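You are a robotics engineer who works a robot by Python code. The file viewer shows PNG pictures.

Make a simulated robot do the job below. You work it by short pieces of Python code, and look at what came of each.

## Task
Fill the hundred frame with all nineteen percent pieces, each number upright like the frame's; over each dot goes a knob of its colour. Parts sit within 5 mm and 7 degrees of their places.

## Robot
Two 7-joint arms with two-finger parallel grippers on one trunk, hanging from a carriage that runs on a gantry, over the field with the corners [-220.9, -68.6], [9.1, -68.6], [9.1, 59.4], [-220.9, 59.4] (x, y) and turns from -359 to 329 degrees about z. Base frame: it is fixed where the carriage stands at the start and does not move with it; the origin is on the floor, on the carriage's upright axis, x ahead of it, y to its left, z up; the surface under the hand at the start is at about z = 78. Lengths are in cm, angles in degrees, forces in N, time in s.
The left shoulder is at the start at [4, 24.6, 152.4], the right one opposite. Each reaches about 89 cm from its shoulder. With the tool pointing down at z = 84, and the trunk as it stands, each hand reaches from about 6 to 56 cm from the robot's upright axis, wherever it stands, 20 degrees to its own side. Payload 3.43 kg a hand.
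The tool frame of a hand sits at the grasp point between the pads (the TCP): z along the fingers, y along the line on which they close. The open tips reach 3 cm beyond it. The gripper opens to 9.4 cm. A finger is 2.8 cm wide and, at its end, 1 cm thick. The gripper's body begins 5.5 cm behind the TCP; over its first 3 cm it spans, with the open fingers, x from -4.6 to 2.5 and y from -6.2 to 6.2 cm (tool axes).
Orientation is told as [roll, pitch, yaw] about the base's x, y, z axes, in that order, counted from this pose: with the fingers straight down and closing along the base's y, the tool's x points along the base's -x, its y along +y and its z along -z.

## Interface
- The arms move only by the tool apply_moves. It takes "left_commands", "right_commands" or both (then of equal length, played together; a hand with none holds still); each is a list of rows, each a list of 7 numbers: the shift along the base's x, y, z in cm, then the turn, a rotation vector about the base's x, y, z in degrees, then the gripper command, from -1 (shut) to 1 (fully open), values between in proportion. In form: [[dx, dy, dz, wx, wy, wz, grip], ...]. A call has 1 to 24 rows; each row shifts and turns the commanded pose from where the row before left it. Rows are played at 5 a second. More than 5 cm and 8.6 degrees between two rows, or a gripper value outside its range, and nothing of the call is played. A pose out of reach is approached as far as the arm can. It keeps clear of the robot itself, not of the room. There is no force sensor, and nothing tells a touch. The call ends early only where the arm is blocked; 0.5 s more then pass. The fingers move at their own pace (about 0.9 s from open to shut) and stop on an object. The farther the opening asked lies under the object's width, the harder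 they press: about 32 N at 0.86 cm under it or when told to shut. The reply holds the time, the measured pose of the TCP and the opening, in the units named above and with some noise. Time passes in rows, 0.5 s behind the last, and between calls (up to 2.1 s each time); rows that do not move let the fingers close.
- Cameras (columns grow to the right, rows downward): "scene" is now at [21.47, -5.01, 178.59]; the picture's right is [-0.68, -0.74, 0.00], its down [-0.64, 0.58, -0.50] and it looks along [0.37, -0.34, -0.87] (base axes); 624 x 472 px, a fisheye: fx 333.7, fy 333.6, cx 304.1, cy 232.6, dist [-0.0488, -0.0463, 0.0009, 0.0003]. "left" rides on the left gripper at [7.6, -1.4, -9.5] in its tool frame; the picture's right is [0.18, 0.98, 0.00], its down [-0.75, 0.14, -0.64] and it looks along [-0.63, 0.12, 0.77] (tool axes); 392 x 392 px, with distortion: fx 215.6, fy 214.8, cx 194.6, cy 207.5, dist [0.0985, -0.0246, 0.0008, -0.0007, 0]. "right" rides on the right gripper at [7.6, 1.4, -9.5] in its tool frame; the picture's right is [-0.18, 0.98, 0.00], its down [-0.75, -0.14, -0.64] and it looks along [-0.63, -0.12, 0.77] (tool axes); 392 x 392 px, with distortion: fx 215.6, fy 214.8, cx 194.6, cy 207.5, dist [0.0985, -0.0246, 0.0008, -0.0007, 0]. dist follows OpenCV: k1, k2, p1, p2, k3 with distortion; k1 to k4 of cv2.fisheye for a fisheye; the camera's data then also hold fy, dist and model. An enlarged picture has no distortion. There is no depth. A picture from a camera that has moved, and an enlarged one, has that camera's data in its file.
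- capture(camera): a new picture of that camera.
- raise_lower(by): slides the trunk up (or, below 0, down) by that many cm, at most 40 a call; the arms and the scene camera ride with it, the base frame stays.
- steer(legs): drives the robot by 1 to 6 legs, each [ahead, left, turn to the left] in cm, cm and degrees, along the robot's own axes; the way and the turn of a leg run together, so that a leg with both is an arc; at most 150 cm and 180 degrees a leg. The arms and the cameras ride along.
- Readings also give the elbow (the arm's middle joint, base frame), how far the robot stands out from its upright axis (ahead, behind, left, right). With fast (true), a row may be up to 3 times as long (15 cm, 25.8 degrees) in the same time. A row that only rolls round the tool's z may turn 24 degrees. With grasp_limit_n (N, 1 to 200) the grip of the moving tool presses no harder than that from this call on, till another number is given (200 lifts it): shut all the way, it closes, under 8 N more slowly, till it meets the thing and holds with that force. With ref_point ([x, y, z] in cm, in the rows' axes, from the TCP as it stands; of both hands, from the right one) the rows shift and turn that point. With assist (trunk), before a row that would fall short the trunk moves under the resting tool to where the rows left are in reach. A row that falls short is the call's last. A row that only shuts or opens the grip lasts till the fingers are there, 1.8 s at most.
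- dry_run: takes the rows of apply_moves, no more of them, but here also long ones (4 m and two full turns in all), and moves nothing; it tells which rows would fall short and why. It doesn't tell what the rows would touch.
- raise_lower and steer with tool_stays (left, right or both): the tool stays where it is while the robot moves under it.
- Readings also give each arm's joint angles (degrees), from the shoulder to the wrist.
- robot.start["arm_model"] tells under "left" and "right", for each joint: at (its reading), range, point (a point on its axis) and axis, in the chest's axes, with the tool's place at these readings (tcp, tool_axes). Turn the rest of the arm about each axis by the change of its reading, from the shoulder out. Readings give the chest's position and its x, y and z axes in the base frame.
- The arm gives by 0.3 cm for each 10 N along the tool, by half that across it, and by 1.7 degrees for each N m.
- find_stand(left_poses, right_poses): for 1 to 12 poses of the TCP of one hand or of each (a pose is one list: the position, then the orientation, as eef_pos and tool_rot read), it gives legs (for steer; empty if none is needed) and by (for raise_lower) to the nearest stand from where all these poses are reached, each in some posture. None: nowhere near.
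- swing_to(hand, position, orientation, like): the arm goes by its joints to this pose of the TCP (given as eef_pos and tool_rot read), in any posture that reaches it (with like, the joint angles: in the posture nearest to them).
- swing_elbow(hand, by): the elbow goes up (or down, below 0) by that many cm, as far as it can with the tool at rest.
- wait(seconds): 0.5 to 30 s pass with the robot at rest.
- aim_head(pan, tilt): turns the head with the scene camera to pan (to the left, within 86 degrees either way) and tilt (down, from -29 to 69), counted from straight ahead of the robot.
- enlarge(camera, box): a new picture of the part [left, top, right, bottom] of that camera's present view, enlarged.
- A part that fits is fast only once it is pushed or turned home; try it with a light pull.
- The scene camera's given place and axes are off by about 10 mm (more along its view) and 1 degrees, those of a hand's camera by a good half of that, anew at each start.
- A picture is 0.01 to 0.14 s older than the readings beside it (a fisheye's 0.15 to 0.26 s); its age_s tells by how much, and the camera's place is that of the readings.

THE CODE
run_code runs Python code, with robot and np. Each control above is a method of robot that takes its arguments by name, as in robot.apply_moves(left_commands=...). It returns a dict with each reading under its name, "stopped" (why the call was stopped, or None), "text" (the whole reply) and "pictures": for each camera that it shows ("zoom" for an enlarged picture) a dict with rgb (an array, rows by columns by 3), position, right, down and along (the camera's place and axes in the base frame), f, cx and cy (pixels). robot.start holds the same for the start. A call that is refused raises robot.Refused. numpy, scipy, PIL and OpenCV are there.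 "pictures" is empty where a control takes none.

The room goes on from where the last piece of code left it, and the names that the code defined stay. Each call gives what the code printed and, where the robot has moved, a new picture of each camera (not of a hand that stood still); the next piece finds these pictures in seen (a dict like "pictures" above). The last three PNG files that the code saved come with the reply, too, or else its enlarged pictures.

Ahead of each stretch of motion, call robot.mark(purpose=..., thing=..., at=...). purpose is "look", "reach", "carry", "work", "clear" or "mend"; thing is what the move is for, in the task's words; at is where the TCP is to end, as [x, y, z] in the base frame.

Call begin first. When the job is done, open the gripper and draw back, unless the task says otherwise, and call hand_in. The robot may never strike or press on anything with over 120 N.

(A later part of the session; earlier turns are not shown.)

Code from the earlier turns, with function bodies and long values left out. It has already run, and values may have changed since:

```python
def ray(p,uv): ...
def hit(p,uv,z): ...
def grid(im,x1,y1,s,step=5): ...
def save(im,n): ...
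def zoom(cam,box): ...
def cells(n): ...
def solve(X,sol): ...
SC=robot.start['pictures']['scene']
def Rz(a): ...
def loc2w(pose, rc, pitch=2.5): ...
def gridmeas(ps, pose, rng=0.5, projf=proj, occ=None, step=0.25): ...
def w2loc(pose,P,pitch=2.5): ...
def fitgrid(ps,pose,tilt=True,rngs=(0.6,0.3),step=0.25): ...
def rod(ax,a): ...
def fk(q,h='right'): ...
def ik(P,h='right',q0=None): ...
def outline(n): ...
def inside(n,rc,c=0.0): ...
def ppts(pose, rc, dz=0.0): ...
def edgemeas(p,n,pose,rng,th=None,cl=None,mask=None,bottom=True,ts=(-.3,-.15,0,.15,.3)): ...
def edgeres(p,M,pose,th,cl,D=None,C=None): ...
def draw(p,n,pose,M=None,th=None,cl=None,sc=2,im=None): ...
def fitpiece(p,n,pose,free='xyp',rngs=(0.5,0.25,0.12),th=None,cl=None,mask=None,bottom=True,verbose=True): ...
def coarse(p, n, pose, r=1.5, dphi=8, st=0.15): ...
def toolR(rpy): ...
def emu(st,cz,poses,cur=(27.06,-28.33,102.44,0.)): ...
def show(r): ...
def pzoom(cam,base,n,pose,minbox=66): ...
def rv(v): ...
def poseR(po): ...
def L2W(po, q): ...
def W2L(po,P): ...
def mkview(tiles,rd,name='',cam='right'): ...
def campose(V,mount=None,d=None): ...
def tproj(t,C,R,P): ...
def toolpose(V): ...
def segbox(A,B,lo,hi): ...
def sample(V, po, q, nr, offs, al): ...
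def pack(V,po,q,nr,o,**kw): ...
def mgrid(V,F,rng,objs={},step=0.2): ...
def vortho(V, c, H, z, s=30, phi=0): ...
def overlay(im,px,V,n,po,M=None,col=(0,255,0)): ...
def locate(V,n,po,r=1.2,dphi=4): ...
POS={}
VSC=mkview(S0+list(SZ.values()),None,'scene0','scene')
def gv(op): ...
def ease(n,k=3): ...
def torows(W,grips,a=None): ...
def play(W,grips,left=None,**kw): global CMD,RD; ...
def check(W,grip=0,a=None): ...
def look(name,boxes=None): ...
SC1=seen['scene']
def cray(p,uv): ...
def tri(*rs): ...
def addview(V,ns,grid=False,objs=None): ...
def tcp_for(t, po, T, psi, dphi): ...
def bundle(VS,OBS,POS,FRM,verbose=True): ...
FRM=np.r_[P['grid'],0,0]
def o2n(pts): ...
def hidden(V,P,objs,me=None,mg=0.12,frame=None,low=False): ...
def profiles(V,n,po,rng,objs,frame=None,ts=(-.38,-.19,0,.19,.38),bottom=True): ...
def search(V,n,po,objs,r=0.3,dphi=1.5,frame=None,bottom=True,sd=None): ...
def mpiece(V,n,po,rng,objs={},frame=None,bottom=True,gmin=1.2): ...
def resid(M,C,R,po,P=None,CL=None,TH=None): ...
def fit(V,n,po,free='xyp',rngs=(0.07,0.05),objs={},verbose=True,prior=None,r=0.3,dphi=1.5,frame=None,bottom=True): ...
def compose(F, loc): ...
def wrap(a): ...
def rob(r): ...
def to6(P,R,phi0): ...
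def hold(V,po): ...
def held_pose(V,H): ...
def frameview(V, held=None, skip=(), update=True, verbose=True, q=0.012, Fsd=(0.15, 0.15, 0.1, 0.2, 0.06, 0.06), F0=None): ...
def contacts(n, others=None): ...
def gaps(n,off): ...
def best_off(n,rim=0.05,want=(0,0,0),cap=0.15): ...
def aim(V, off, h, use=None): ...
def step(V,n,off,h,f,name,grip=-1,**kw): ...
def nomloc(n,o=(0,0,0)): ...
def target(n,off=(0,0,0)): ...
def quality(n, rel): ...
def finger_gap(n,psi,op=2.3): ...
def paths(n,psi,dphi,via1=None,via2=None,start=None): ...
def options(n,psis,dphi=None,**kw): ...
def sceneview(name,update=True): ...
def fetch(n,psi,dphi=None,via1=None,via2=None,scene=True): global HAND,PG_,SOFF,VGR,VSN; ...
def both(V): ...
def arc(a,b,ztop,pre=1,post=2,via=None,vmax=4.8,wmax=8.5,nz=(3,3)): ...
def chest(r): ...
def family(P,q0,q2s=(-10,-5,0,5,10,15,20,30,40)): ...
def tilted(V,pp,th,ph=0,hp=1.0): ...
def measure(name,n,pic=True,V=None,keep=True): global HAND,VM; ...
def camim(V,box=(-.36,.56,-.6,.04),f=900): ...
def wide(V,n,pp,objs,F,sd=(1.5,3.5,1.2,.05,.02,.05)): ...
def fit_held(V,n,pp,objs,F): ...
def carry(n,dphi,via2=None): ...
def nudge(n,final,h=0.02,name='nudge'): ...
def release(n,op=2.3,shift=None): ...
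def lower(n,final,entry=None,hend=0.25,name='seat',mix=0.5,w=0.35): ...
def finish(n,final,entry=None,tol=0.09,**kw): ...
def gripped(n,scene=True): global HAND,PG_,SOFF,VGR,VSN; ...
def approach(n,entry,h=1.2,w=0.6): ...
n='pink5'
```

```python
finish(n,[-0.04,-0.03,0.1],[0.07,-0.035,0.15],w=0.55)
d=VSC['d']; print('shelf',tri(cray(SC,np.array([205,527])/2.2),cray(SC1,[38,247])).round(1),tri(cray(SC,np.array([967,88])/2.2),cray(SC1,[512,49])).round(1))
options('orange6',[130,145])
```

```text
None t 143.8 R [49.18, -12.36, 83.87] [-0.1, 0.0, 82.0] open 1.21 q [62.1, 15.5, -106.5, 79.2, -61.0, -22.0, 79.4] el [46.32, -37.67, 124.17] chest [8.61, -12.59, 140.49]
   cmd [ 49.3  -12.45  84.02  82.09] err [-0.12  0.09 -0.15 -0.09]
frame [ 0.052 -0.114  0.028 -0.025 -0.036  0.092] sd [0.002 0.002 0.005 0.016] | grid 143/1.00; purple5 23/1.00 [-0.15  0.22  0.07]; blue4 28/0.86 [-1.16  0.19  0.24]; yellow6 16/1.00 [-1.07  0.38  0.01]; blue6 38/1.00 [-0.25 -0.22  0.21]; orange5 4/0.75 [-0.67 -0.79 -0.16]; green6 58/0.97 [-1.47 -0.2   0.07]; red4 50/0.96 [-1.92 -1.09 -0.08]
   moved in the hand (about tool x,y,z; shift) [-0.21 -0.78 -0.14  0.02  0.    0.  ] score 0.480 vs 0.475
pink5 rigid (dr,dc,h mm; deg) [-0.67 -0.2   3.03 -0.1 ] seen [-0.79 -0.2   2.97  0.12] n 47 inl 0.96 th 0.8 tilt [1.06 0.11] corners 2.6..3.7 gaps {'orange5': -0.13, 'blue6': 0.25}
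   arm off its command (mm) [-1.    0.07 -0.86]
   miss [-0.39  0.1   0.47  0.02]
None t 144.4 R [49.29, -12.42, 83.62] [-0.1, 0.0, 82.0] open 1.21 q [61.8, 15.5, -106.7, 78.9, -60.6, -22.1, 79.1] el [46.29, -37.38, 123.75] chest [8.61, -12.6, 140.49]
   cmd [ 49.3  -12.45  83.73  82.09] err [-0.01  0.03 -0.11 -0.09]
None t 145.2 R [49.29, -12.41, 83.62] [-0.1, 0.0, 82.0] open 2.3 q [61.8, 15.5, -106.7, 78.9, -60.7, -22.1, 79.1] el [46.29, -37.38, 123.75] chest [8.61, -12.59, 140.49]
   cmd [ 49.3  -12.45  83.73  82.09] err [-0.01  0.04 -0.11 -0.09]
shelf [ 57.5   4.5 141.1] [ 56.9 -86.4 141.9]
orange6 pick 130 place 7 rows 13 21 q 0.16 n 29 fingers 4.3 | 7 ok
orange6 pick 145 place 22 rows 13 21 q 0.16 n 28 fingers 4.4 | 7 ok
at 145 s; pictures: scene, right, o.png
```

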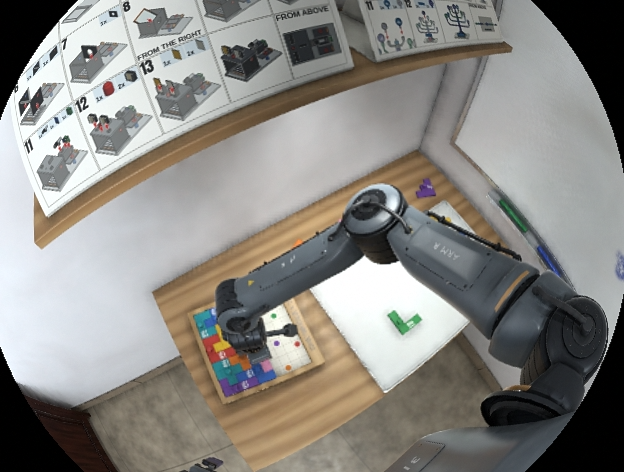

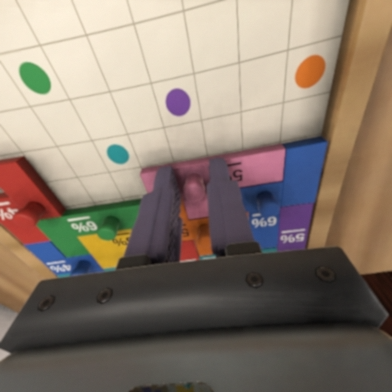

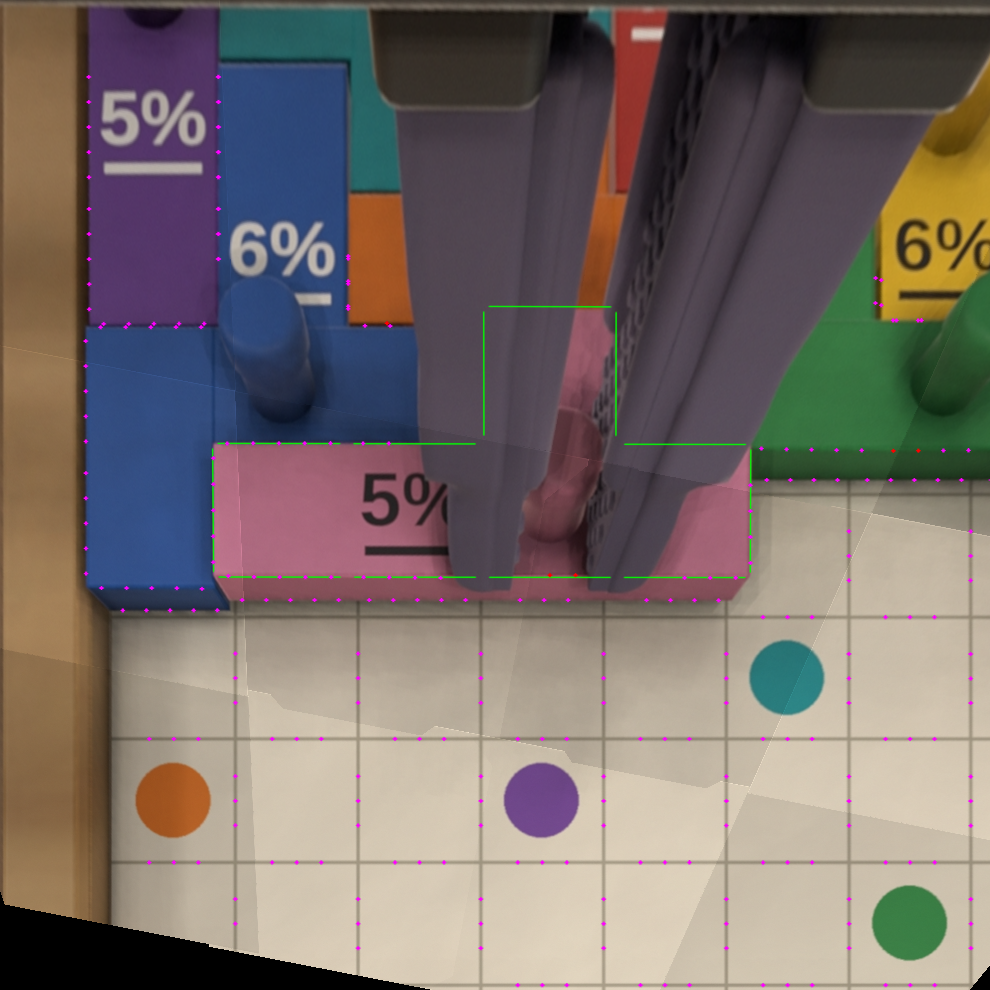

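```python
EM=np.array([-0.11,-0.02])
n='orange6'; print(POS[n]); fetch(n,138)
```

```text
[  68.17138144  -39.06741797   78.74057208 -154.4154635     0.            0.        ]
None t 149.1 R [68.27, -38.88, 82.02] [0.1, -0.1, 137.8] open 1.16 q [69.3, 26.9, -124.6, 46.3, -44.5, 13.4, -7.5] el [46.86, -44.19, 127.44] chest [8.63, -12.59, 140.44]
   cmd [ 68.17 -39.07  82.01 138.  ] err [ 0.1   0.19  0.01 -0.2 ]
orange6  n= 43 [  68.307  -39.14    78.693 -153.312    0.       0.   ] med 0.0018 inl 0.91 sd [0.004 0.005 0.01  0.068]
in hand [0.231 0.03  3.377] moved [ 0.14 -0.07 -0.05  1.1 ] inl 0.91 n 43
frame [-0.04  -0.022  0.053 -0.011 -0.029  0.055] sd [0.007 0.002 0.03  0.012] | grid 204/0.94; purple5 60/0.75 [-0.1   0.37  0.17]; teal6 60/0.68 [-0.53  0.08 -0.27]; red6 69/0.77 [-0.51  0.11 -0.2 ]; teal5 60/0.93 [-0.8   0.17  0.15]; blue4 45/0.71 [-1.45  0.39  0.07]; yellow6 60/1.00 [-1.16  0.35  0.1 ]; blue6 70/0.63 [-0.26 -0.03  0.18]; orange5 60/0.88 [-0.5  -0.55 -0.11]; green6 70/0.93 [-1.98 -0.25  0.01]; red4 60/1.00 [-2.07 -0.93  0.1 ]; pink5 60/0.45 [-0.14 -0.53 -0.07]
None t 153.8 R [41.95, -16.24, 84.88] [0.2, 0.1, 13.9] open 1.15 q [53.7, 25.4, -99.0, 96.5, -67.3, -34.9, 152.1] el [43.38, -43.51, 121.09] chest [8.55, -12.44, 140.42]
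   cmd [ 41.88 -16.23  85.11  13.76] err [ 0.07 -0.01 -0.23  0.14]
frame [ 0.109 -0.017 -0.011  0.008  0.006  0.02 ] sd [0.017 0.018 0.016 0.051] | grid 9/1.00; purple5 43/0.88 [-0.16  0.42 -0.01]; teal6 28/0.89 [-0.51  0.06 -0.29]; blue6 57/0.95 [-0.32 -0.1   0.14]; orange5 14/0.93 [-0.48 -0.58 -0.11]; pink5 19/1.00 [-0.11 -0.5  -0.06]
   moved in the hand (about tool x,y,z; shift) [-0.16  1.53  0.19 -0.03  0.   -0.02] score 0.579 vs 0.566
orange6 rigid (dr,dc,h mm; deg) [ 0.64  1.52 14.05  0.22] seen [ 0.62  1.16 14.12 -0.  ] n 42 inl 0.90 th 1.5 tilt [-0.12  1.61] corners 12.9..14.7 gaps {'rim': 1.45, 'pink5': 1.35, 'blue6': 1.44}
   arm off its command (mm) [-0.38  0.54 -0.45]
best offset [ 1.    1.05 -0.07] {'rim': 1.29, 'pink5': 1.76, 'blue6': 1.81}
at 154 s; pictures: scene, right, o.png
```

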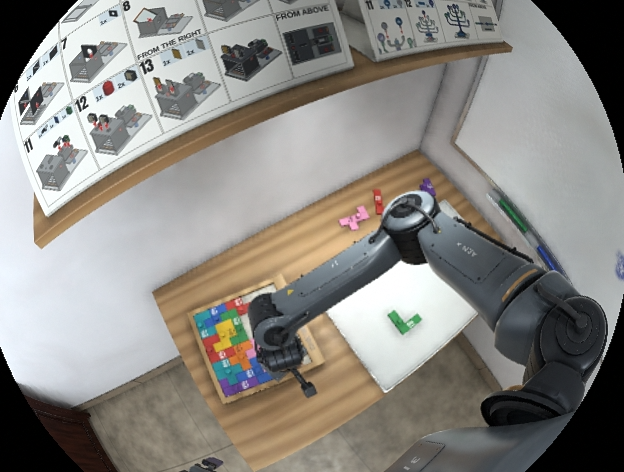

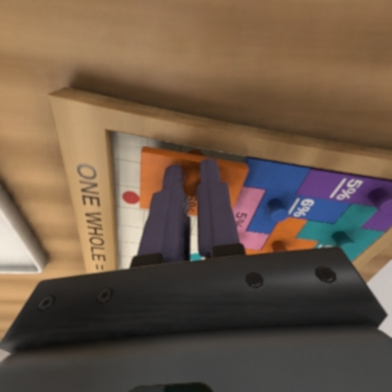

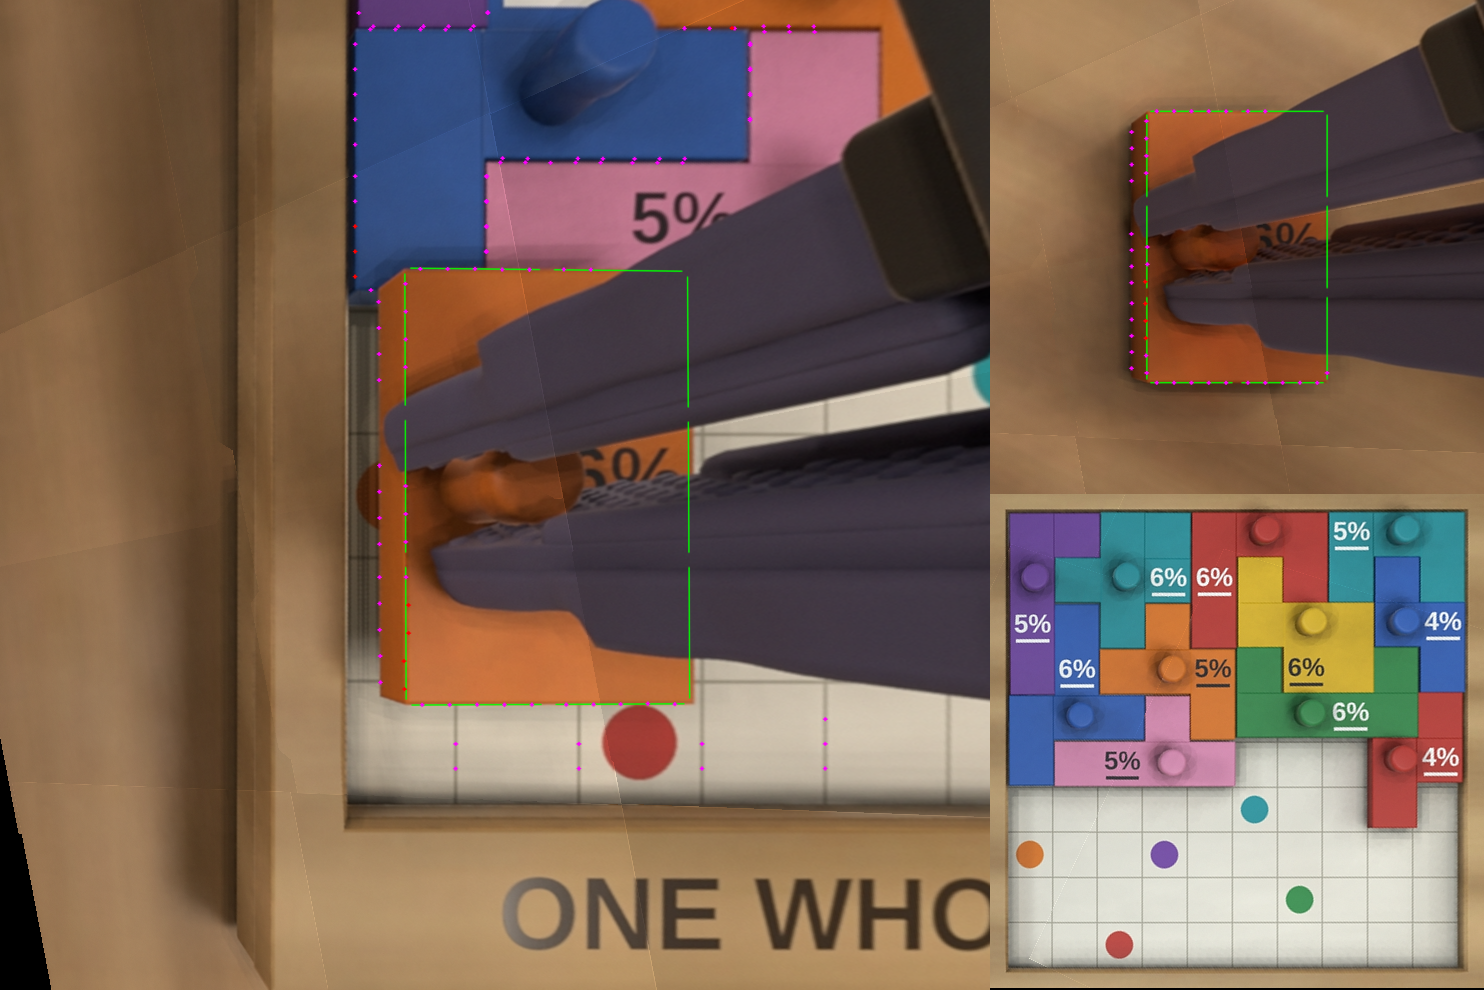

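```python
finish(n,[-0.03,-0.02,0.0],[0.09,0.1,0.0],w=0.5)
options('teal4',[10,40]); options('pink6',[-20,-60],dphi=FRM[3]-POS['pink6'][3]); options('yellow5',[-40],dphi=FRM[3]-POS['yellow5'][3]);options('yellow5',[170])
```

```text
None t 155.4 R [41.8, -16.19, 83.86] [0.2, 0.1, 13.9] open 1.15 q [52.7, 24.9, -99.5, 94.7, -65.6, -35.3, 150.3] el [43.28, -43.4, 120.5] chest [8.54, -12.44, 140.42]
   cmd [ 41.75 -16.16  83.95  13.77] err [ 0.05 -0.03 -0.09  0.13]
frame [-0.025 -0.142  0.037  0.066 -0.017  0.001] sd [0.013 0.011 0.012 0.054] | grid 12/1.00; purple5 33/1.00 [-0.2   0.43 -0.06]; teal6 17/1.00 [-0.49  0.06 -0.29]; blue6 54/0.93 [-0.32 -0.13  0.11]; orange5 6/1.00 [-0.48 -0.6  -0.11]; pink5 14/1.00 [-0.09 -0.48 -0.05]
orange6 rigid (dr,dc,h mm; deg) [0.11 0.01 3.03 0.2 ] seen [ 0.08 -0.1   3.01  0.14] n 30 inl 0.90 th 0 tilt [-0.03  0.06] corners 2.9..3.0 gaps {'rim': 0.11, 'pink5': 0.72, 'blue6': 0.92}
   arm off its command (mm) [-0.37  0.37  0.08]
   miss [0.38 0.1  0.51 0.14]
None t 156.0 R [41.84, -16.26, 83.56] [0.2, 0.1, 13.9] open 1.15 q [52.5, 24.9, -99.6, 94.4, -65.1, -35.4, 149.9] el [43.14, -43.46, 120.44] chest [8.54, -12.44, 140.42]
   cmd [ 41.75 -16.16  83.65  13.77] err [ 0.09 -0.1  -0.09  0.13]
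None t 156.7 R [41.86, -16.21, 83.56] [0.2, 0.1, 13.9] open 2.3 q [52.5, 24.9, -99.6, 94.3, -65.1, -35.4, 149.8] el [43.14, -43.46, 120.44] chest [8.54, -12.43, 140.42]
   cmd [ 41.75 -16.16  83.65  13.77] err [ 0.11 -0.05 -0.09  0.13]
teal4 pick 10 place 108 rows 17 18 q 0.21 n 27 fingers 2.1 | 9 ok
teal4 pick 40 place 138 rows 17 18 q 0.21 n 28 fingers 2.4 | 9 ok
pink6 pick -20 place 166 rows 16 27 q 0.13 n 42 fingers 0.1 | 6 ok
pink6 pick -60 place 126 rows 16 27 q 0.17 n 36 fingers 0.5 | 6 ok
yellow5 pick -40 place 159 rows 19 29 q 0.14 n 31 fingers 4.3 | 7 ok
yellow5 pick 170 place 9 rows 23 24 q 0.12 n 45 fingers 4.7 | 8 ok
at 157 s; pictures: scene, right, o.png
```

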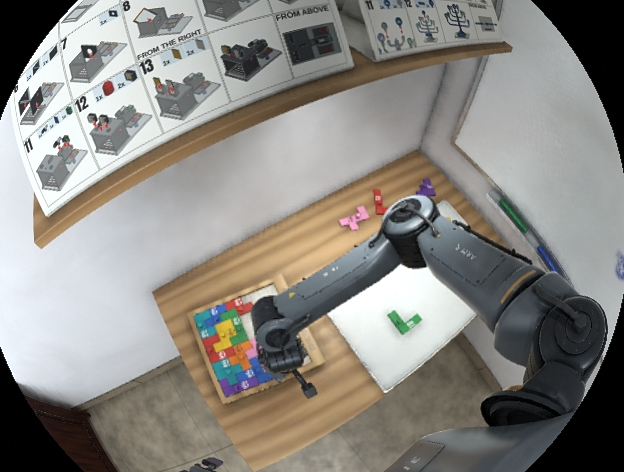

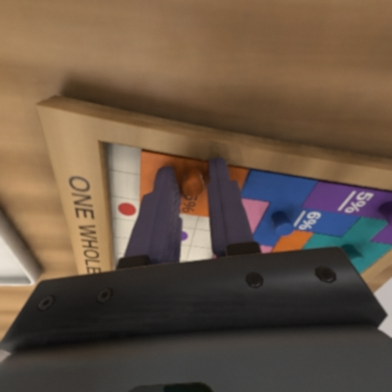

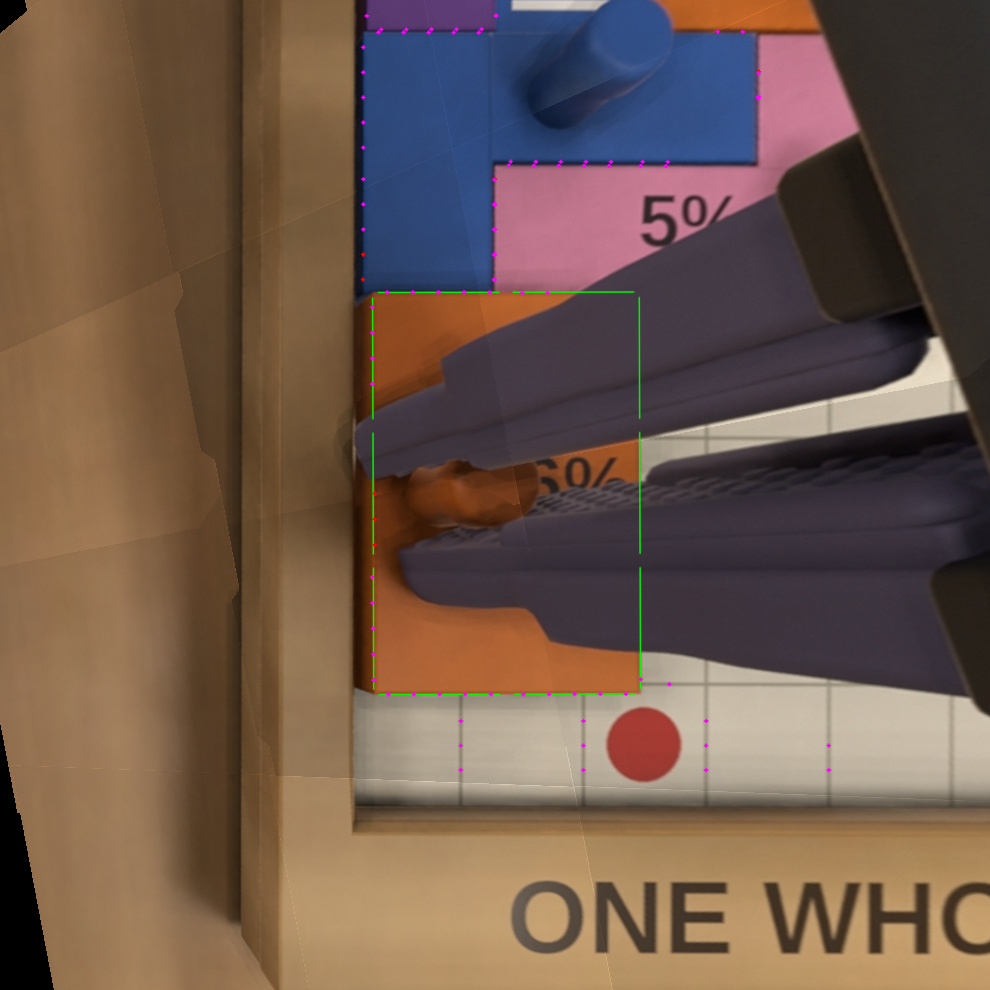

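```python
EM=np.array([-0.09,-0.0])
n='teal4'; fetch(n,22)
```

```text
None t 161.1 R [52.08, -68.79, 82.5] [-0.1, 0.0, 22.0] open 1.22 q [51.4, 68.0, -102.9, 61.7, -39.7, 8.3, 76.8] el [32.83, -64.43, 130.19] chest [8.67, -12.57, 140.56]
   cmd [ 52.05 -68.56  82.48  22.  ] err [ 0.03 -0.23  0.02  0.  ]
teal4    n= 44 [ 52.032 -68.819  79.232 -15.544   0.      0.   ] med 0.0027 inl 0.91 sd [0.007 0.004 0.015 0.079]
in hand [-0.075  0.035  3.391] moved [-0.02 -0.26  0.02 -0.03] inl 0.91 n 44
frame [-0.071 -0.005  0.053  0.017 -0.001  0.062] sd [0.008 0.002 0.031 0.015] | grid 168/1.00; purple5 60/0.78 [-0.14  0.44  0.15]; teal6 60/0.67 [-0.55  0.14 -0.31]; red6 69/0.78 [-0.5   0.15 -0.2 ]; teal5 60/0.93 [-0.76  0.23  0.14]; blue4 45/0.71 [-1.46  0.44 -0.03]; yellow6 60/1.00 [-1.16  0.39  0.08]; blue6 69/0.65 [-0.29  0.02  0.24]; orange5 60/0.88 [-0.52 -0.49 -0.11]; green6 70/0.93 [-1.96 -0.22  0.02]; red4 60/1.00 [-2.05 -0.92  0.1 ]; pink5 59/0.59 [-0.13 -0.44  0.1 ]; orange6 50/0.86 [ 0.92 -0.01 -0.08]
None t 165.2 R [53.92, -15.2, 85.02] [0.1, 0.0, 120.0] open 1.21 q [66.2, 18.2, -108.4, 76.7, -59.6, -16.2, 37.2] el [47.23, -38.89, 126.11] chest [8.56, -12.59, 140.46]
   cmd [ 53.91 -15.38  85.12 119.92] err [ 0.01  0.18 -0.1   0.08]
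frame [-0.113 -0.055  0.057 -0.067  0.06  -0.07 ] sd [0.003 0.002 0.004 0.016] | grid 123/1.00; red6 9/0.00 [-0.52  0.28 -0.2 ]; teal5 49/1.00 [-0.79  0.15  0.09]; blue4 46/0.89 [-1.34  0.41 -0.  ]; yellow6 22/1.00 [-1.15  0.45  0.07]; blue6 14/0.86 [-0.32 -0.    0.19]; green6 42/1.00 [-1.73 -0.23 -0.08]; red4 53/0.94 [-1.9  -0.85 -0.02]; pink5 34/0.94 [ 0.04 -0.46  0.08]; orange6 59/0.66 [0.88 0.07 0.1 ]
   moved in the hand (about tool x,y,z; shift) [ 0.34 -1.52  0.23  0.02  0.   -0.  ] score 0.567 vs 0.552
teal4 rigid (dr,dc,h mm; deg) [-1.42  0.27 14.72  0.08] seen [-1.67  0.19 14.72 -0.15] n 44 inl 1.00 th 1.6 tilt [1.09 0.11] corners 14.0..15.4 gaps {'green6': 0.66, 'pink5': 1.24}
   arm off its command (mm) [-1.4  -0.49  0.22]
best offset [ 0.    0.7  -0.12] {'green6': 2.34, 'pink5': 1.74}
at 165 s; pictures: scene, right, o.png
```

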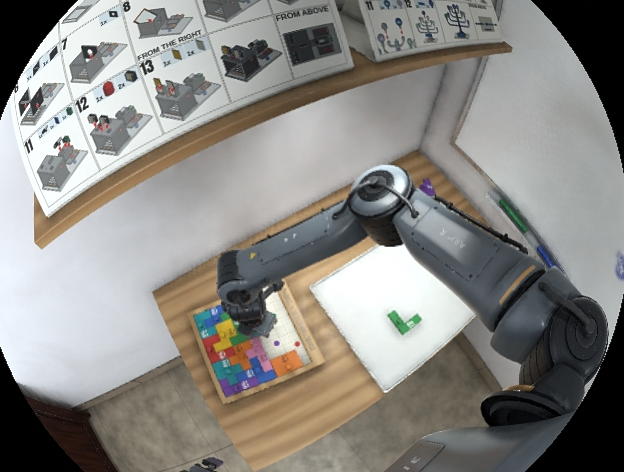

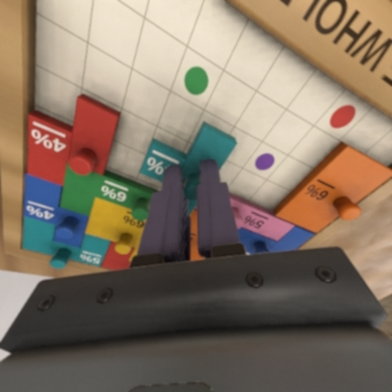

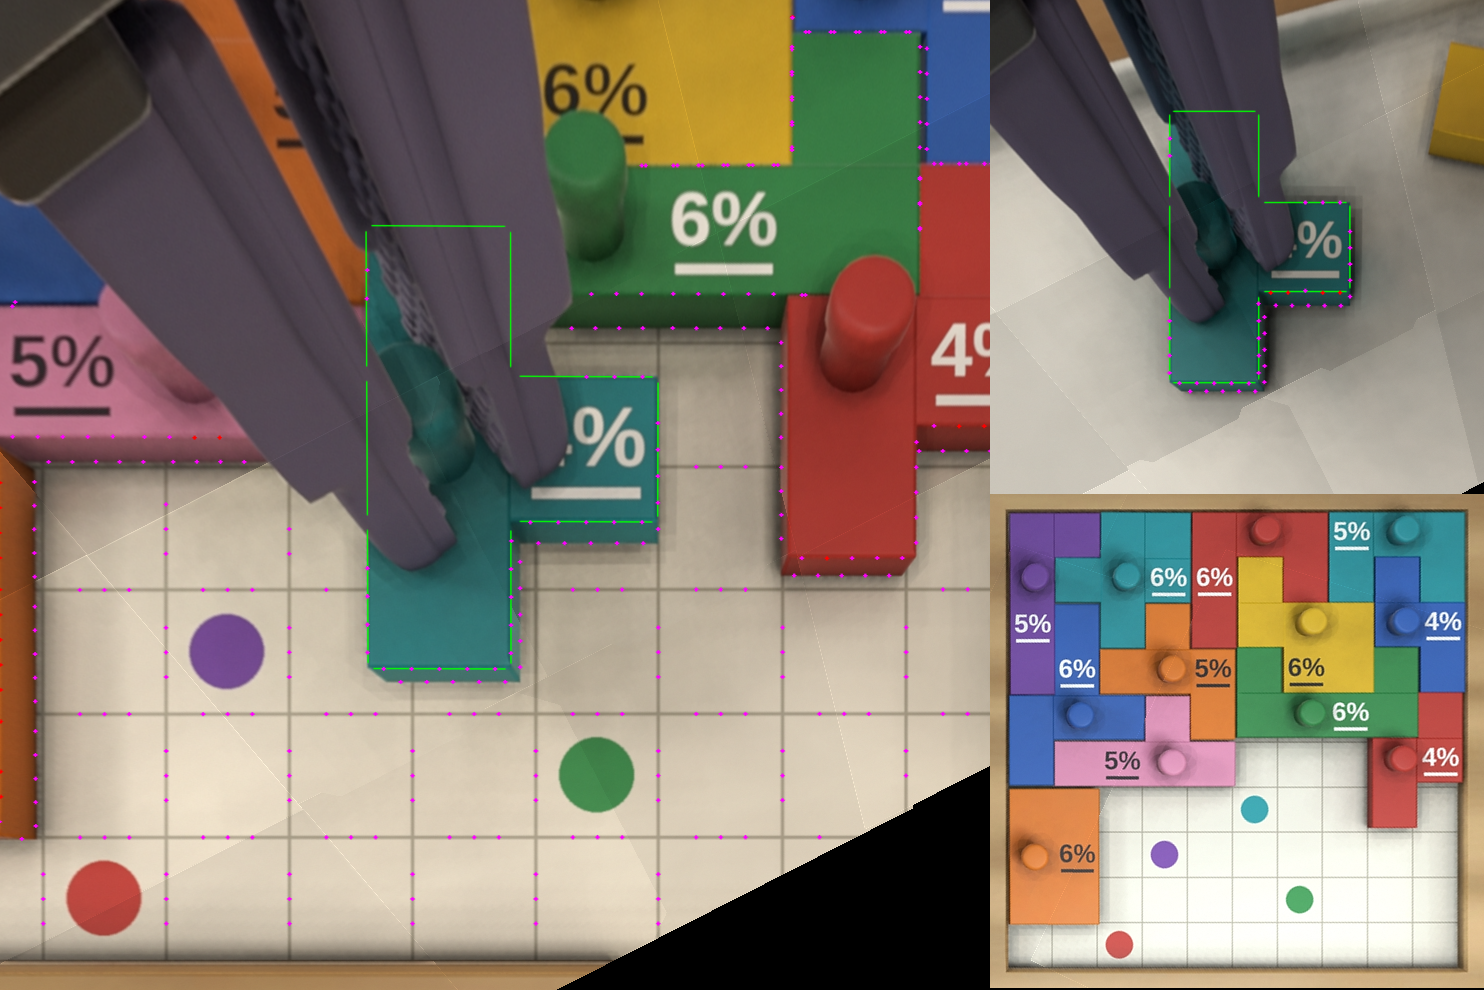

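```python
finish(n,[-0.07,-0.045,0.0],[-0.05,0.02,0.0],w=0.5,hend=0.2)
options('pink6',[20,31],dphi=FRM[3]-POS['pink6'][3])
```

```text
None t 166.7 R [53.9, -15.4, 83.67] [0.1, 0.0, 120.0] open 1.21 q [64.9, 17.5, -108.9, 74.3, -58.1, -16.1, 35.7] el [47.03, -38.81, 125.45] chest [8.55, -12.59, 140.46]
   cmd [ 53.81 -15.42  83.85 120.07] err [ 0.09  0.02 -0.18 -0.07]
frame [ 0.009 -0.105  0.039 -0.003 -0.084 -0.035] sd [0.003 0.002 0.004 0.017] | grid 119/1.00; red6 5/0.20 [-0.54  0.36 -0.13]; teal5 37/1.00 [-0.7   0.11  0.09]; blue4 43/0.88 [-1.25  0.4   0.01]; yellow6 22/1.00 [-1.09  0.48  0.02]; green6 41/1.00 [-1.59 -0.23 -0.09]; red4 63/0.97 [-1.84 -0.85 -0.07]; pink5 26/0.96 [ 0.15 -0.46  0.04]; orange6 42/0.71 [0.9  0.14 0.12]
   moved in the hand (about tool x,y,z; shift) [ 0.17 -1.1   0.18  0.01 -0.    0.  ] score 0.556 vs 0.545
teal4 rigid (dr,dc,h mm; deg) [-0.23  0.43  1.12  0.05] seen [-0.44  0.32  1.13 -0.09] n 44 inl 1.00 th 1.1 tilt [0.87 0.15] corners 0.5..1.7 gaps {'green6': 1.9, 'pink5': 1.36}
   arm off its command (mm) [-0.73  0.6  -0.66]
   miss [ 0.26  0.77 -0.87 -0.09]
None t 167.2 R [53.87, -15.38, 83.63] [0.1, 0.0, 119.9] open 1.21 q [64.8, 17.5, -108.9, 74.1, -58.0, -16.1, 35.6] el [47.03, -38.81, 125.45] chest [8.55, -12.59, 140.46]
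   cmd [ 53.81 -15.42  83.74 120.07] err [ 0.06  0.04 -0.11 -0.17]
None t 168.0 R [53.86, -15.37, 83.62] [0.1, 0.0, 119.9] open 2.32 q [64.8, 17.5, -108.9, 74.2, -58.0, -16.1, 35.6] el [47.03, -38.81, 125.45] chest [8.55, -12.59, 140.46]
   cmd [ 53.81 -15.42  83.74 120.07] err [ 0.05  0.05 -0.12 -0.17]
pink6 pick 20 place 206 rows 18 27 q 0.11 n 48 fingers 1.2 | 6 ok
pink6 pick 31 place 217 rows 17 27 q 0.11 n 44 fingers 1.3 | 6 ok
at 168 s; pictures: scene, right, o.png
```

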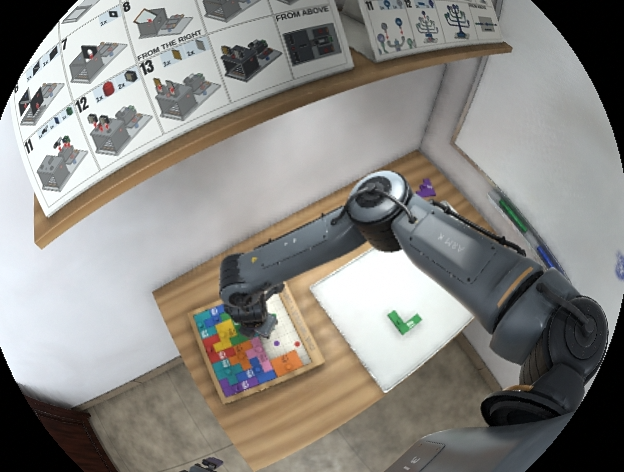

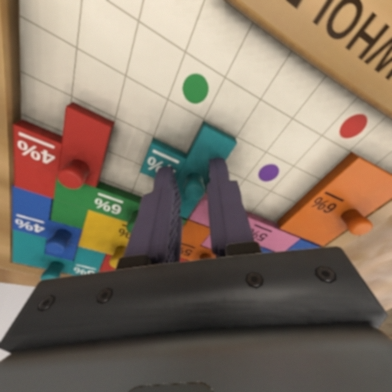

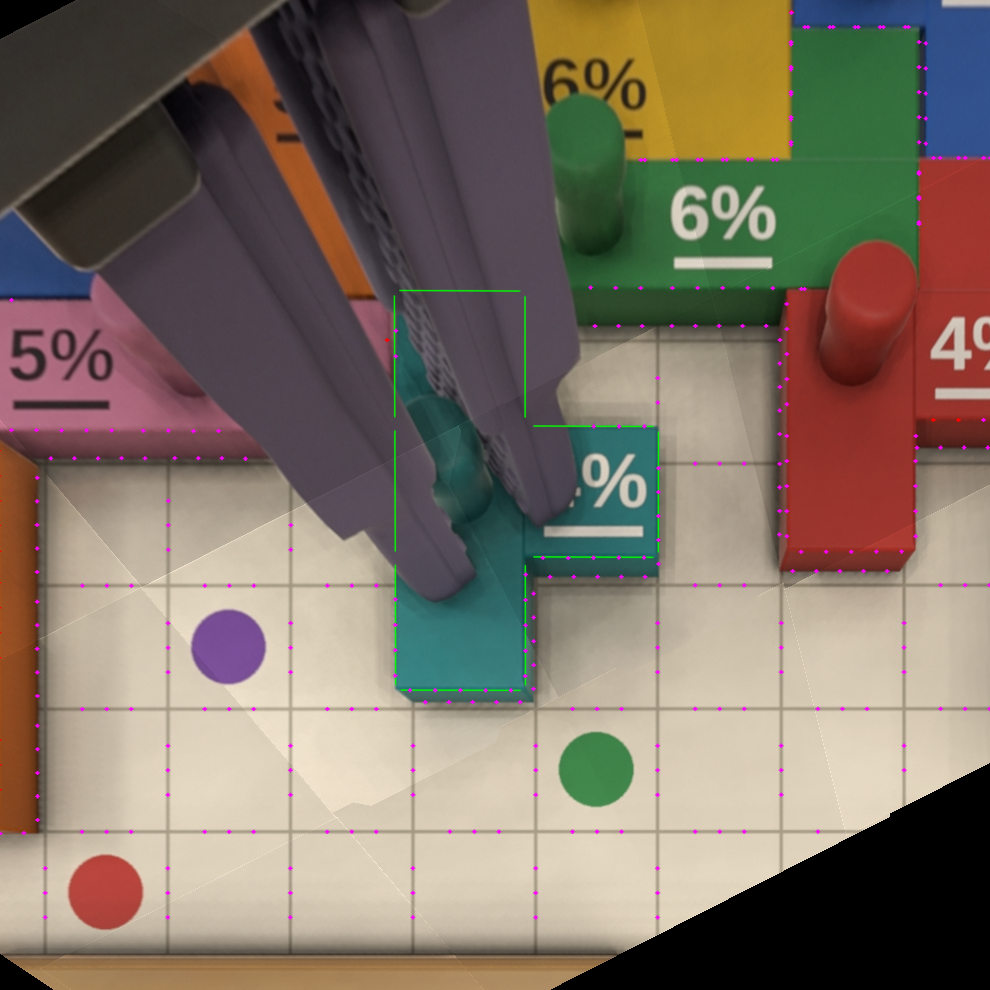

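```python
n='pink6'; fetch(n,24,dphi=FRM[3]-POS['pink6'][3])
```

```text
None t 172.4 R [68.43, -57.86, 81.91] [0.1, 0.1, 24.0] open 1.22 q [58.6, 28.5, -129.5, 12.9, -39.5, 38.1, 88.8] el [43.96, -46.05, 122.32] chest [8.52, -12.6, 140.29]
   cmd [ 68.21 -57.94  82.01  24.  ] err [ 0.22  0.08 -0.1   0.  ]
pink6    n= 68 [  68.283  -57.933   78.674 -102.204    0.       0.   ] med 0.0036 inl 0.94 sd [0.005 0.003 0.008 0.041]
in hand [0.095 0.033 3.361] moved [ 0.08  0.01 -0.07  1.45] inl 0.94 n 68
frame [-0.038 -0.009  0.063  0.022 -0.006  0.045] sd [0.008 0.003 0.033 0.016] | grid 135/1.00; purple5 60/0.75 [-0.15  0.44  0.19]; teal6 60/0.67 [-0.57  0.17 -0.3 ]; red6 67/0.84 [-0.51  0.19 -0.23]; teal5 60/0.93 [-0.76  0.25  0.12]; blue4 45/0.89 [-1.5   0.48 -0.1 ]; yellow6 60/1.00 [-1.16  0.41  0.07]; blue6 70/0.73 [-0.31  0.05  0.23]; orange5 60/0.88 [-0.53 -0.48 -0.12]; green6 69/0.87 [-1.92 -0.18  0.12]; red4 60/1.00 [-2.04 -0.91  0.09]; pink5 60/0.68 [-0.14 -0.43  0.1 ]; orange6 50/0.88 [ 0.91 -0.03 -0.07]; teal4 60/1.00 [ 0.05  0.39 -0.01]
None t 177.7 R [58.48, -16.99, 88.11] [0.2, 0.0, -154.3] open 1.22 q [78.7, 15.8, -123.3, 75.9, -52.5, -2.4, -43.6] el [49.7, -37.57, 132.17] chest [8.58, -12.47, 140.46]
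   cmd [ 58.58 -16.71  88.2  205.43] err [-0.1  -0.28 -0.09  0.27]
None t 178.7 R [58.2, -16.0, 84.92] [0.2, -0.2, -151.4] open 1.22 q [75.0, 12.2, -124.9, 69.6, -49.7, -1.7, -47.8] el [48.97, -35.52, 130.2] chest [8.58, -12.47, 140.46]
   cmd [ 58.4  -15.96  85.09 208.73] err [-0.2  -0.04 -0.17 -0.13]
frame [-0.006 -0.192 -0.072 -0.051  0.007  0.056] sd [0.005 0.005 0.006 0.03 ] | grid 28/1.00; purple5 21/0.71 [-0.13  0.4   0.1 ]; teal6 28/0.75 [-0.52  0.14 -0.44]; red6 27/0.93 [-0.59  0.18 -0.2 ]; teal5 7/1.00 [-0.73  0.21  0.12]; blue4 20/1.00 [-1.42  0.43 -0.09]; yellow6 44/1.00 [-1.14  0.42  0.06]; blue6 41/0.90 [-0.33  0.15  0.2 ]; orange5 54/0.96 [-0.56 -0.48  0.01]; green6 69/0.86 [-1.9  -0.17  0.1 ]; red4 50/0.98 [-2.05 -0.82  0.07]; pink5 32/1.00 [-0.1  -0.41  0.06]; teal4 7/1.00 [ 0.03  0.38 -0.02]
   moved in the hand (about tool x,y,z; shift) [ 0.07  0.16  0.04 -0.    0.    0.  ] score 0.471 vs 0.470
pink6 rigid (dr,dc,h mm; deg) [ 0.02 -1.98 13.15 -0.05] seen [ 0.06 -1.97 13.   -0.21] n 65 inl 0.98 th 0.2 tilt [0.13 0.41] corners 12.7..13.3 gaps {'teal4': -1.81, 'green6': 2.39, 'red4': 1.58}
   arm off its command (mm) [ 0.03 -1.67 -1.35]
best offset [-0.01 -0.2   0.02] {'teal4': -0.04, 'green6': 2.47, 'red4': -0.04}
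at 179 s; pictures: scene, right, o.png
```

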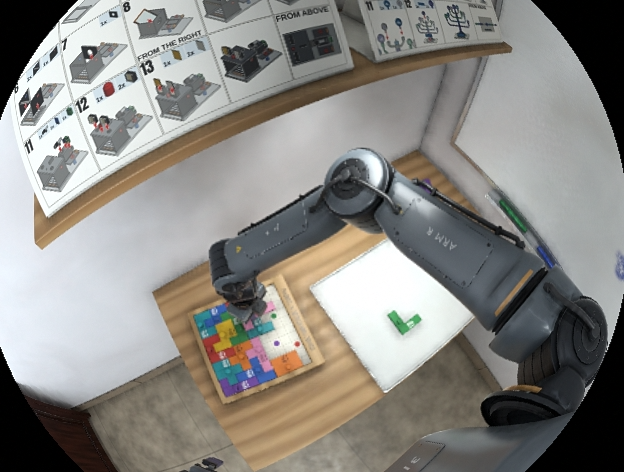

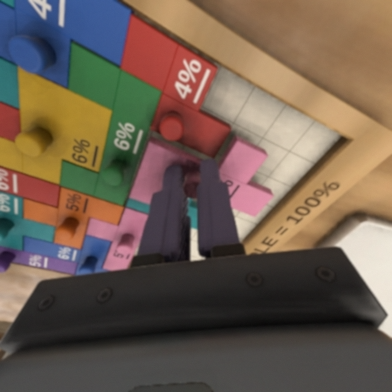

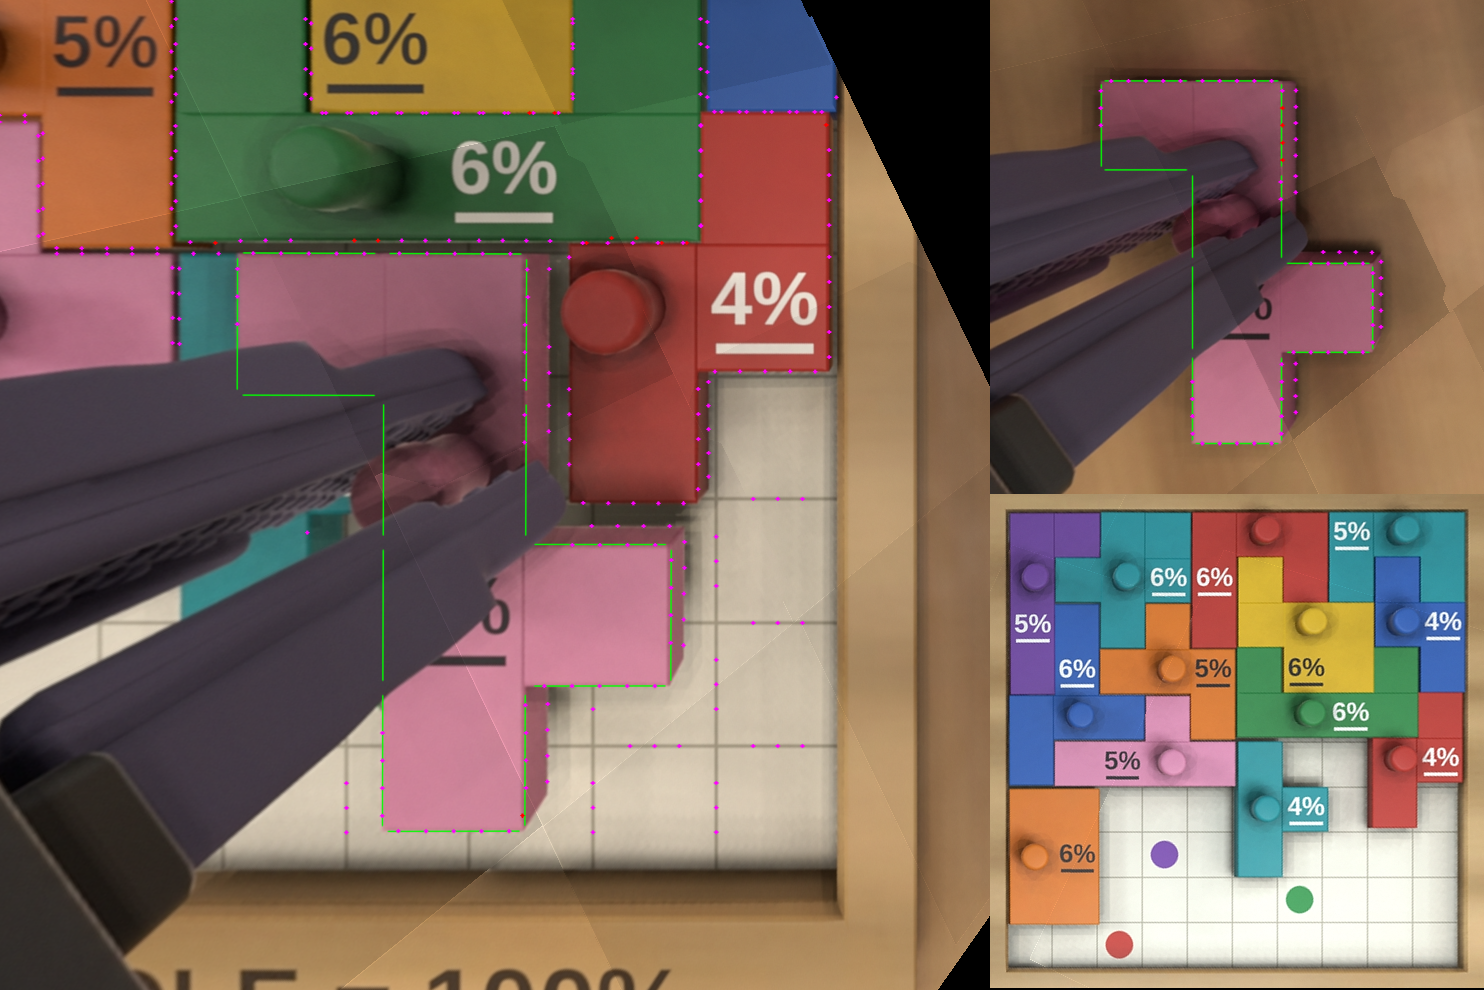

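```python
V=approach(n,[-0.08,-0.02,0.0],w=0.6)
```

```text
None t 179.4 R [58.47, -15.98, 84.96] [0.1, 0.0, -150.9] open 1.22 q [75.1, 12.1, -125.0, 69.2, -49.6, -1.4, -48.4] el [49.01, -35.24, 130.14] chest [8.58, -12.47, 140.46]
   cmd [ 58.52 -15.93  85.02 208.94] err [-0.05 -0.05 -0.06  0.16]
frame [ 0.094 -0.176 -0.093 -0.029  0.011  0.027] sd [0.006 0.005 0.006 0.03 ] | grid 23/1.00; purple5 18/0.33 [-0.11  0.31 -0.05]; teal6 26/0.85 [-0.47  0.19 -0.51]; red6 27/0.93 [-0.64  0.18 -0.16]; teal5 9/1.00 [-0.71  0.17  0.11]; blue4 22/1.00 [-1.39  0.41 -0.06]; yellow6 44/1.00 [-1.14  0.43  0.05]; blue6 43/0.77 [-0.33  0.18  0.31]; orange5 53/0.98 [-0.58 -0.44  0.04]; green6 69/0.93 [-1.88 -0.17  0.07]; red4 49/1.00 [-2.05 -0.8   0.06]; pink5 32/1.00 [-0.1  -0.37  0.02]; teal4 7/1.00 [-0.    0.39 -0.05]
pink6 rigid (dr,dc,h mm; deg) [-0.43 -0.51 13.21  0.42] seen [-0.42 -0.53 13.09  0.4 ] n 64 inl 0.95 th 0 tilt [0.05 0.02] corners 13.0..13.1 gaps {'teal4': -0.6, 'green6': 2.05, 'red4': 0.25}
   arm off its command (mm) [ 0.1  -1.35 -0.61]
   miss [ 0.38 -0.33  0.4 ]
at 179 s; pictures: scene, o.png
```

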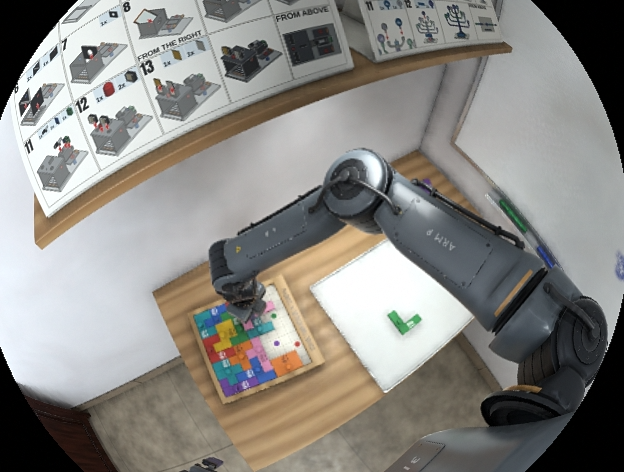

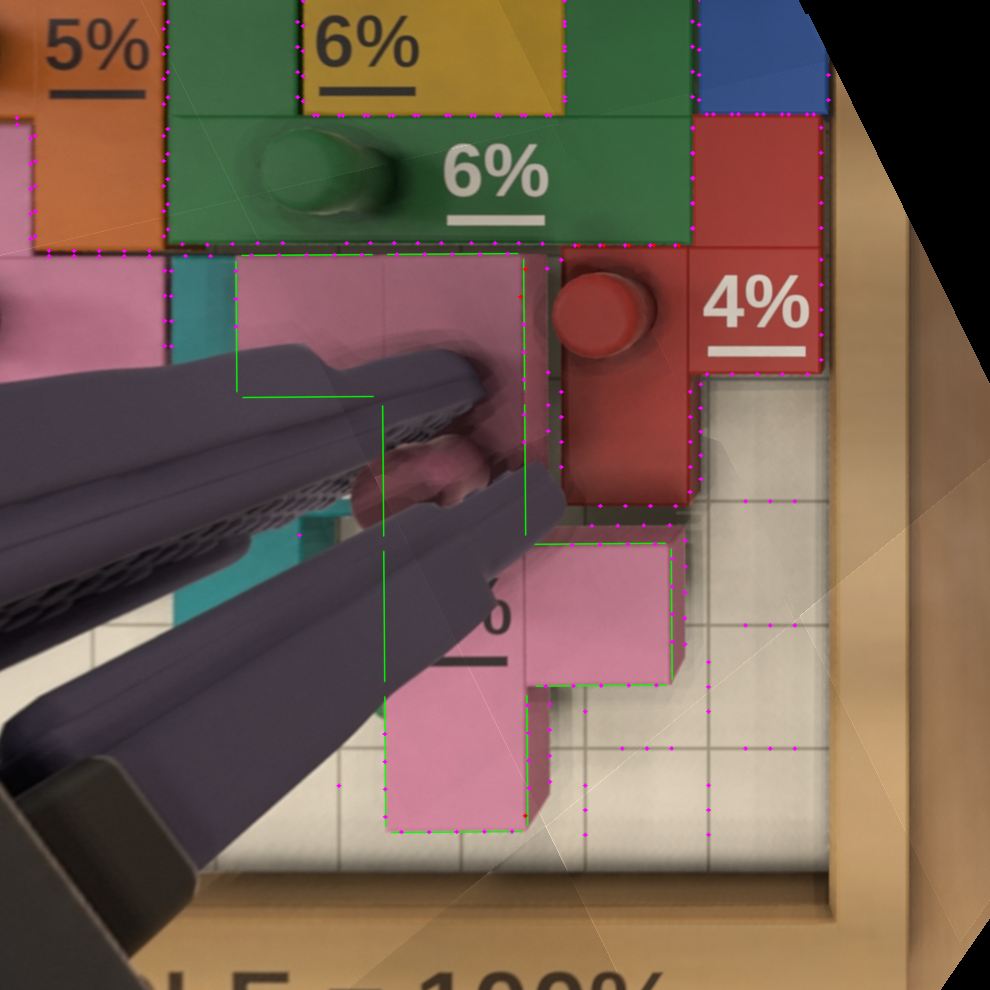

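```python
finish(n,[-0.1,-0.02,0.1],[-0.08,-0.015,0.15],w=0.75,hend=0.22)
options('yellow5',[170,185])
```

```text
None t 180.9 R [58.38, -15.91, 83.85] [0.1, -0.1, -151.5] open 1.22 q [73.7, 11.2, -125.1, 67.1, -49.0, -1.2, -48.6] el [48.75, -35.1, 129.05] chest [8.58, -12.48, 140.46]
   cmd [ 58.52 -15.89  83.94 208.64] err [-0.14 -0.02 -0.09 -0.14]
frame [ 0.005 -0.208 -0.091 -0.103 -0.033 -0.011] sd [0.006 0.005 0.006 0.03 ] | grid 25/1.00; purple5 10/0.20 [-0.14  0.34  0.02]; teal6 24/0.88 [-0.46  0.19 -0.5 ]; red6 24/0.92 [-0.62  0.17 -0.16]; teal5 6/1.00 [-0.71  0.19  0.12]; blue4 21/1.00 [-1.4   0.4  -0.07]; yellow6 42/1.00 [-1.14  0.42  0.05]; blue6 34/0.85 [-0.33  0.22  0.22]; orange5 50/1.00 [-0.57 -0.45  0.05]; green6 59/0.92 [-1.78 -0.17  0.07]; red4 40/0.93 [-2.06 -0.79  0.08]; pink5 27/1.00 [-0.08 -0.4   0.04]; teal4 6/0.83 [-0.07  0.36 -0.03]
   moved in the hand (about tool x,y,z; shift) [0.14 0.08 0.15 0.01 0.   0.  ] score 0.501 vs 0.496
pink6 rigid (dr,dc,h mm; deg) [-1.75 -1.01  3.13 -0.07] seen [-1.72 -1.    3.   -0.17] n 52 inl 0.98 th 0.2 tilt [0.14 0.15] corners 2.8..3.2 gaps {'teal4': -0.84, 'green6': 0.64, 'red4': 0.65}
   arm off its command (mm) [-0.93 -1.83  0.21]
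   miss [-0.72 -0.8   0.8  -0.27]
None t 181.5 R [58.31, -15.85, 83.51] [0.1, 0.0, -151.5] open 1.22 q [72.8, 11.6, -123.4, 66.7, -50.0, -2.2, -49.8] el [48.54, -35.32, 128.55] chest [8.65, -12.54, 140.37]
   cmd [ 58.52 -15.89  83.64 208.64] err [-0.21  0.04 -0.13 -0.14]
None t 182.2 R [58.46, -15.82, 83.5] [0.1, 0.0, -151.5] open 2.34 q [72.7, 11.6, -123.5, 66.5, -49.9, -2.2, -49.9] el [48.54, -35.32, 128.55] chest [8.65, -12.54, 140.38]
   cmd [ 58.52 -15.89  83.64 208.64] err [-0.06  0.07 -0.14 -0.14]
yellow5 pick 170 place 9 rows 19 24 q 0.12 n 45 fingers 3.5 | 7 ok
yellow5 pick 185 place 24 rows 19 24 q 0.12 n 46 fingers 3.7 | 7 ok
at 182 s; pictures: scene, right, o.png
```

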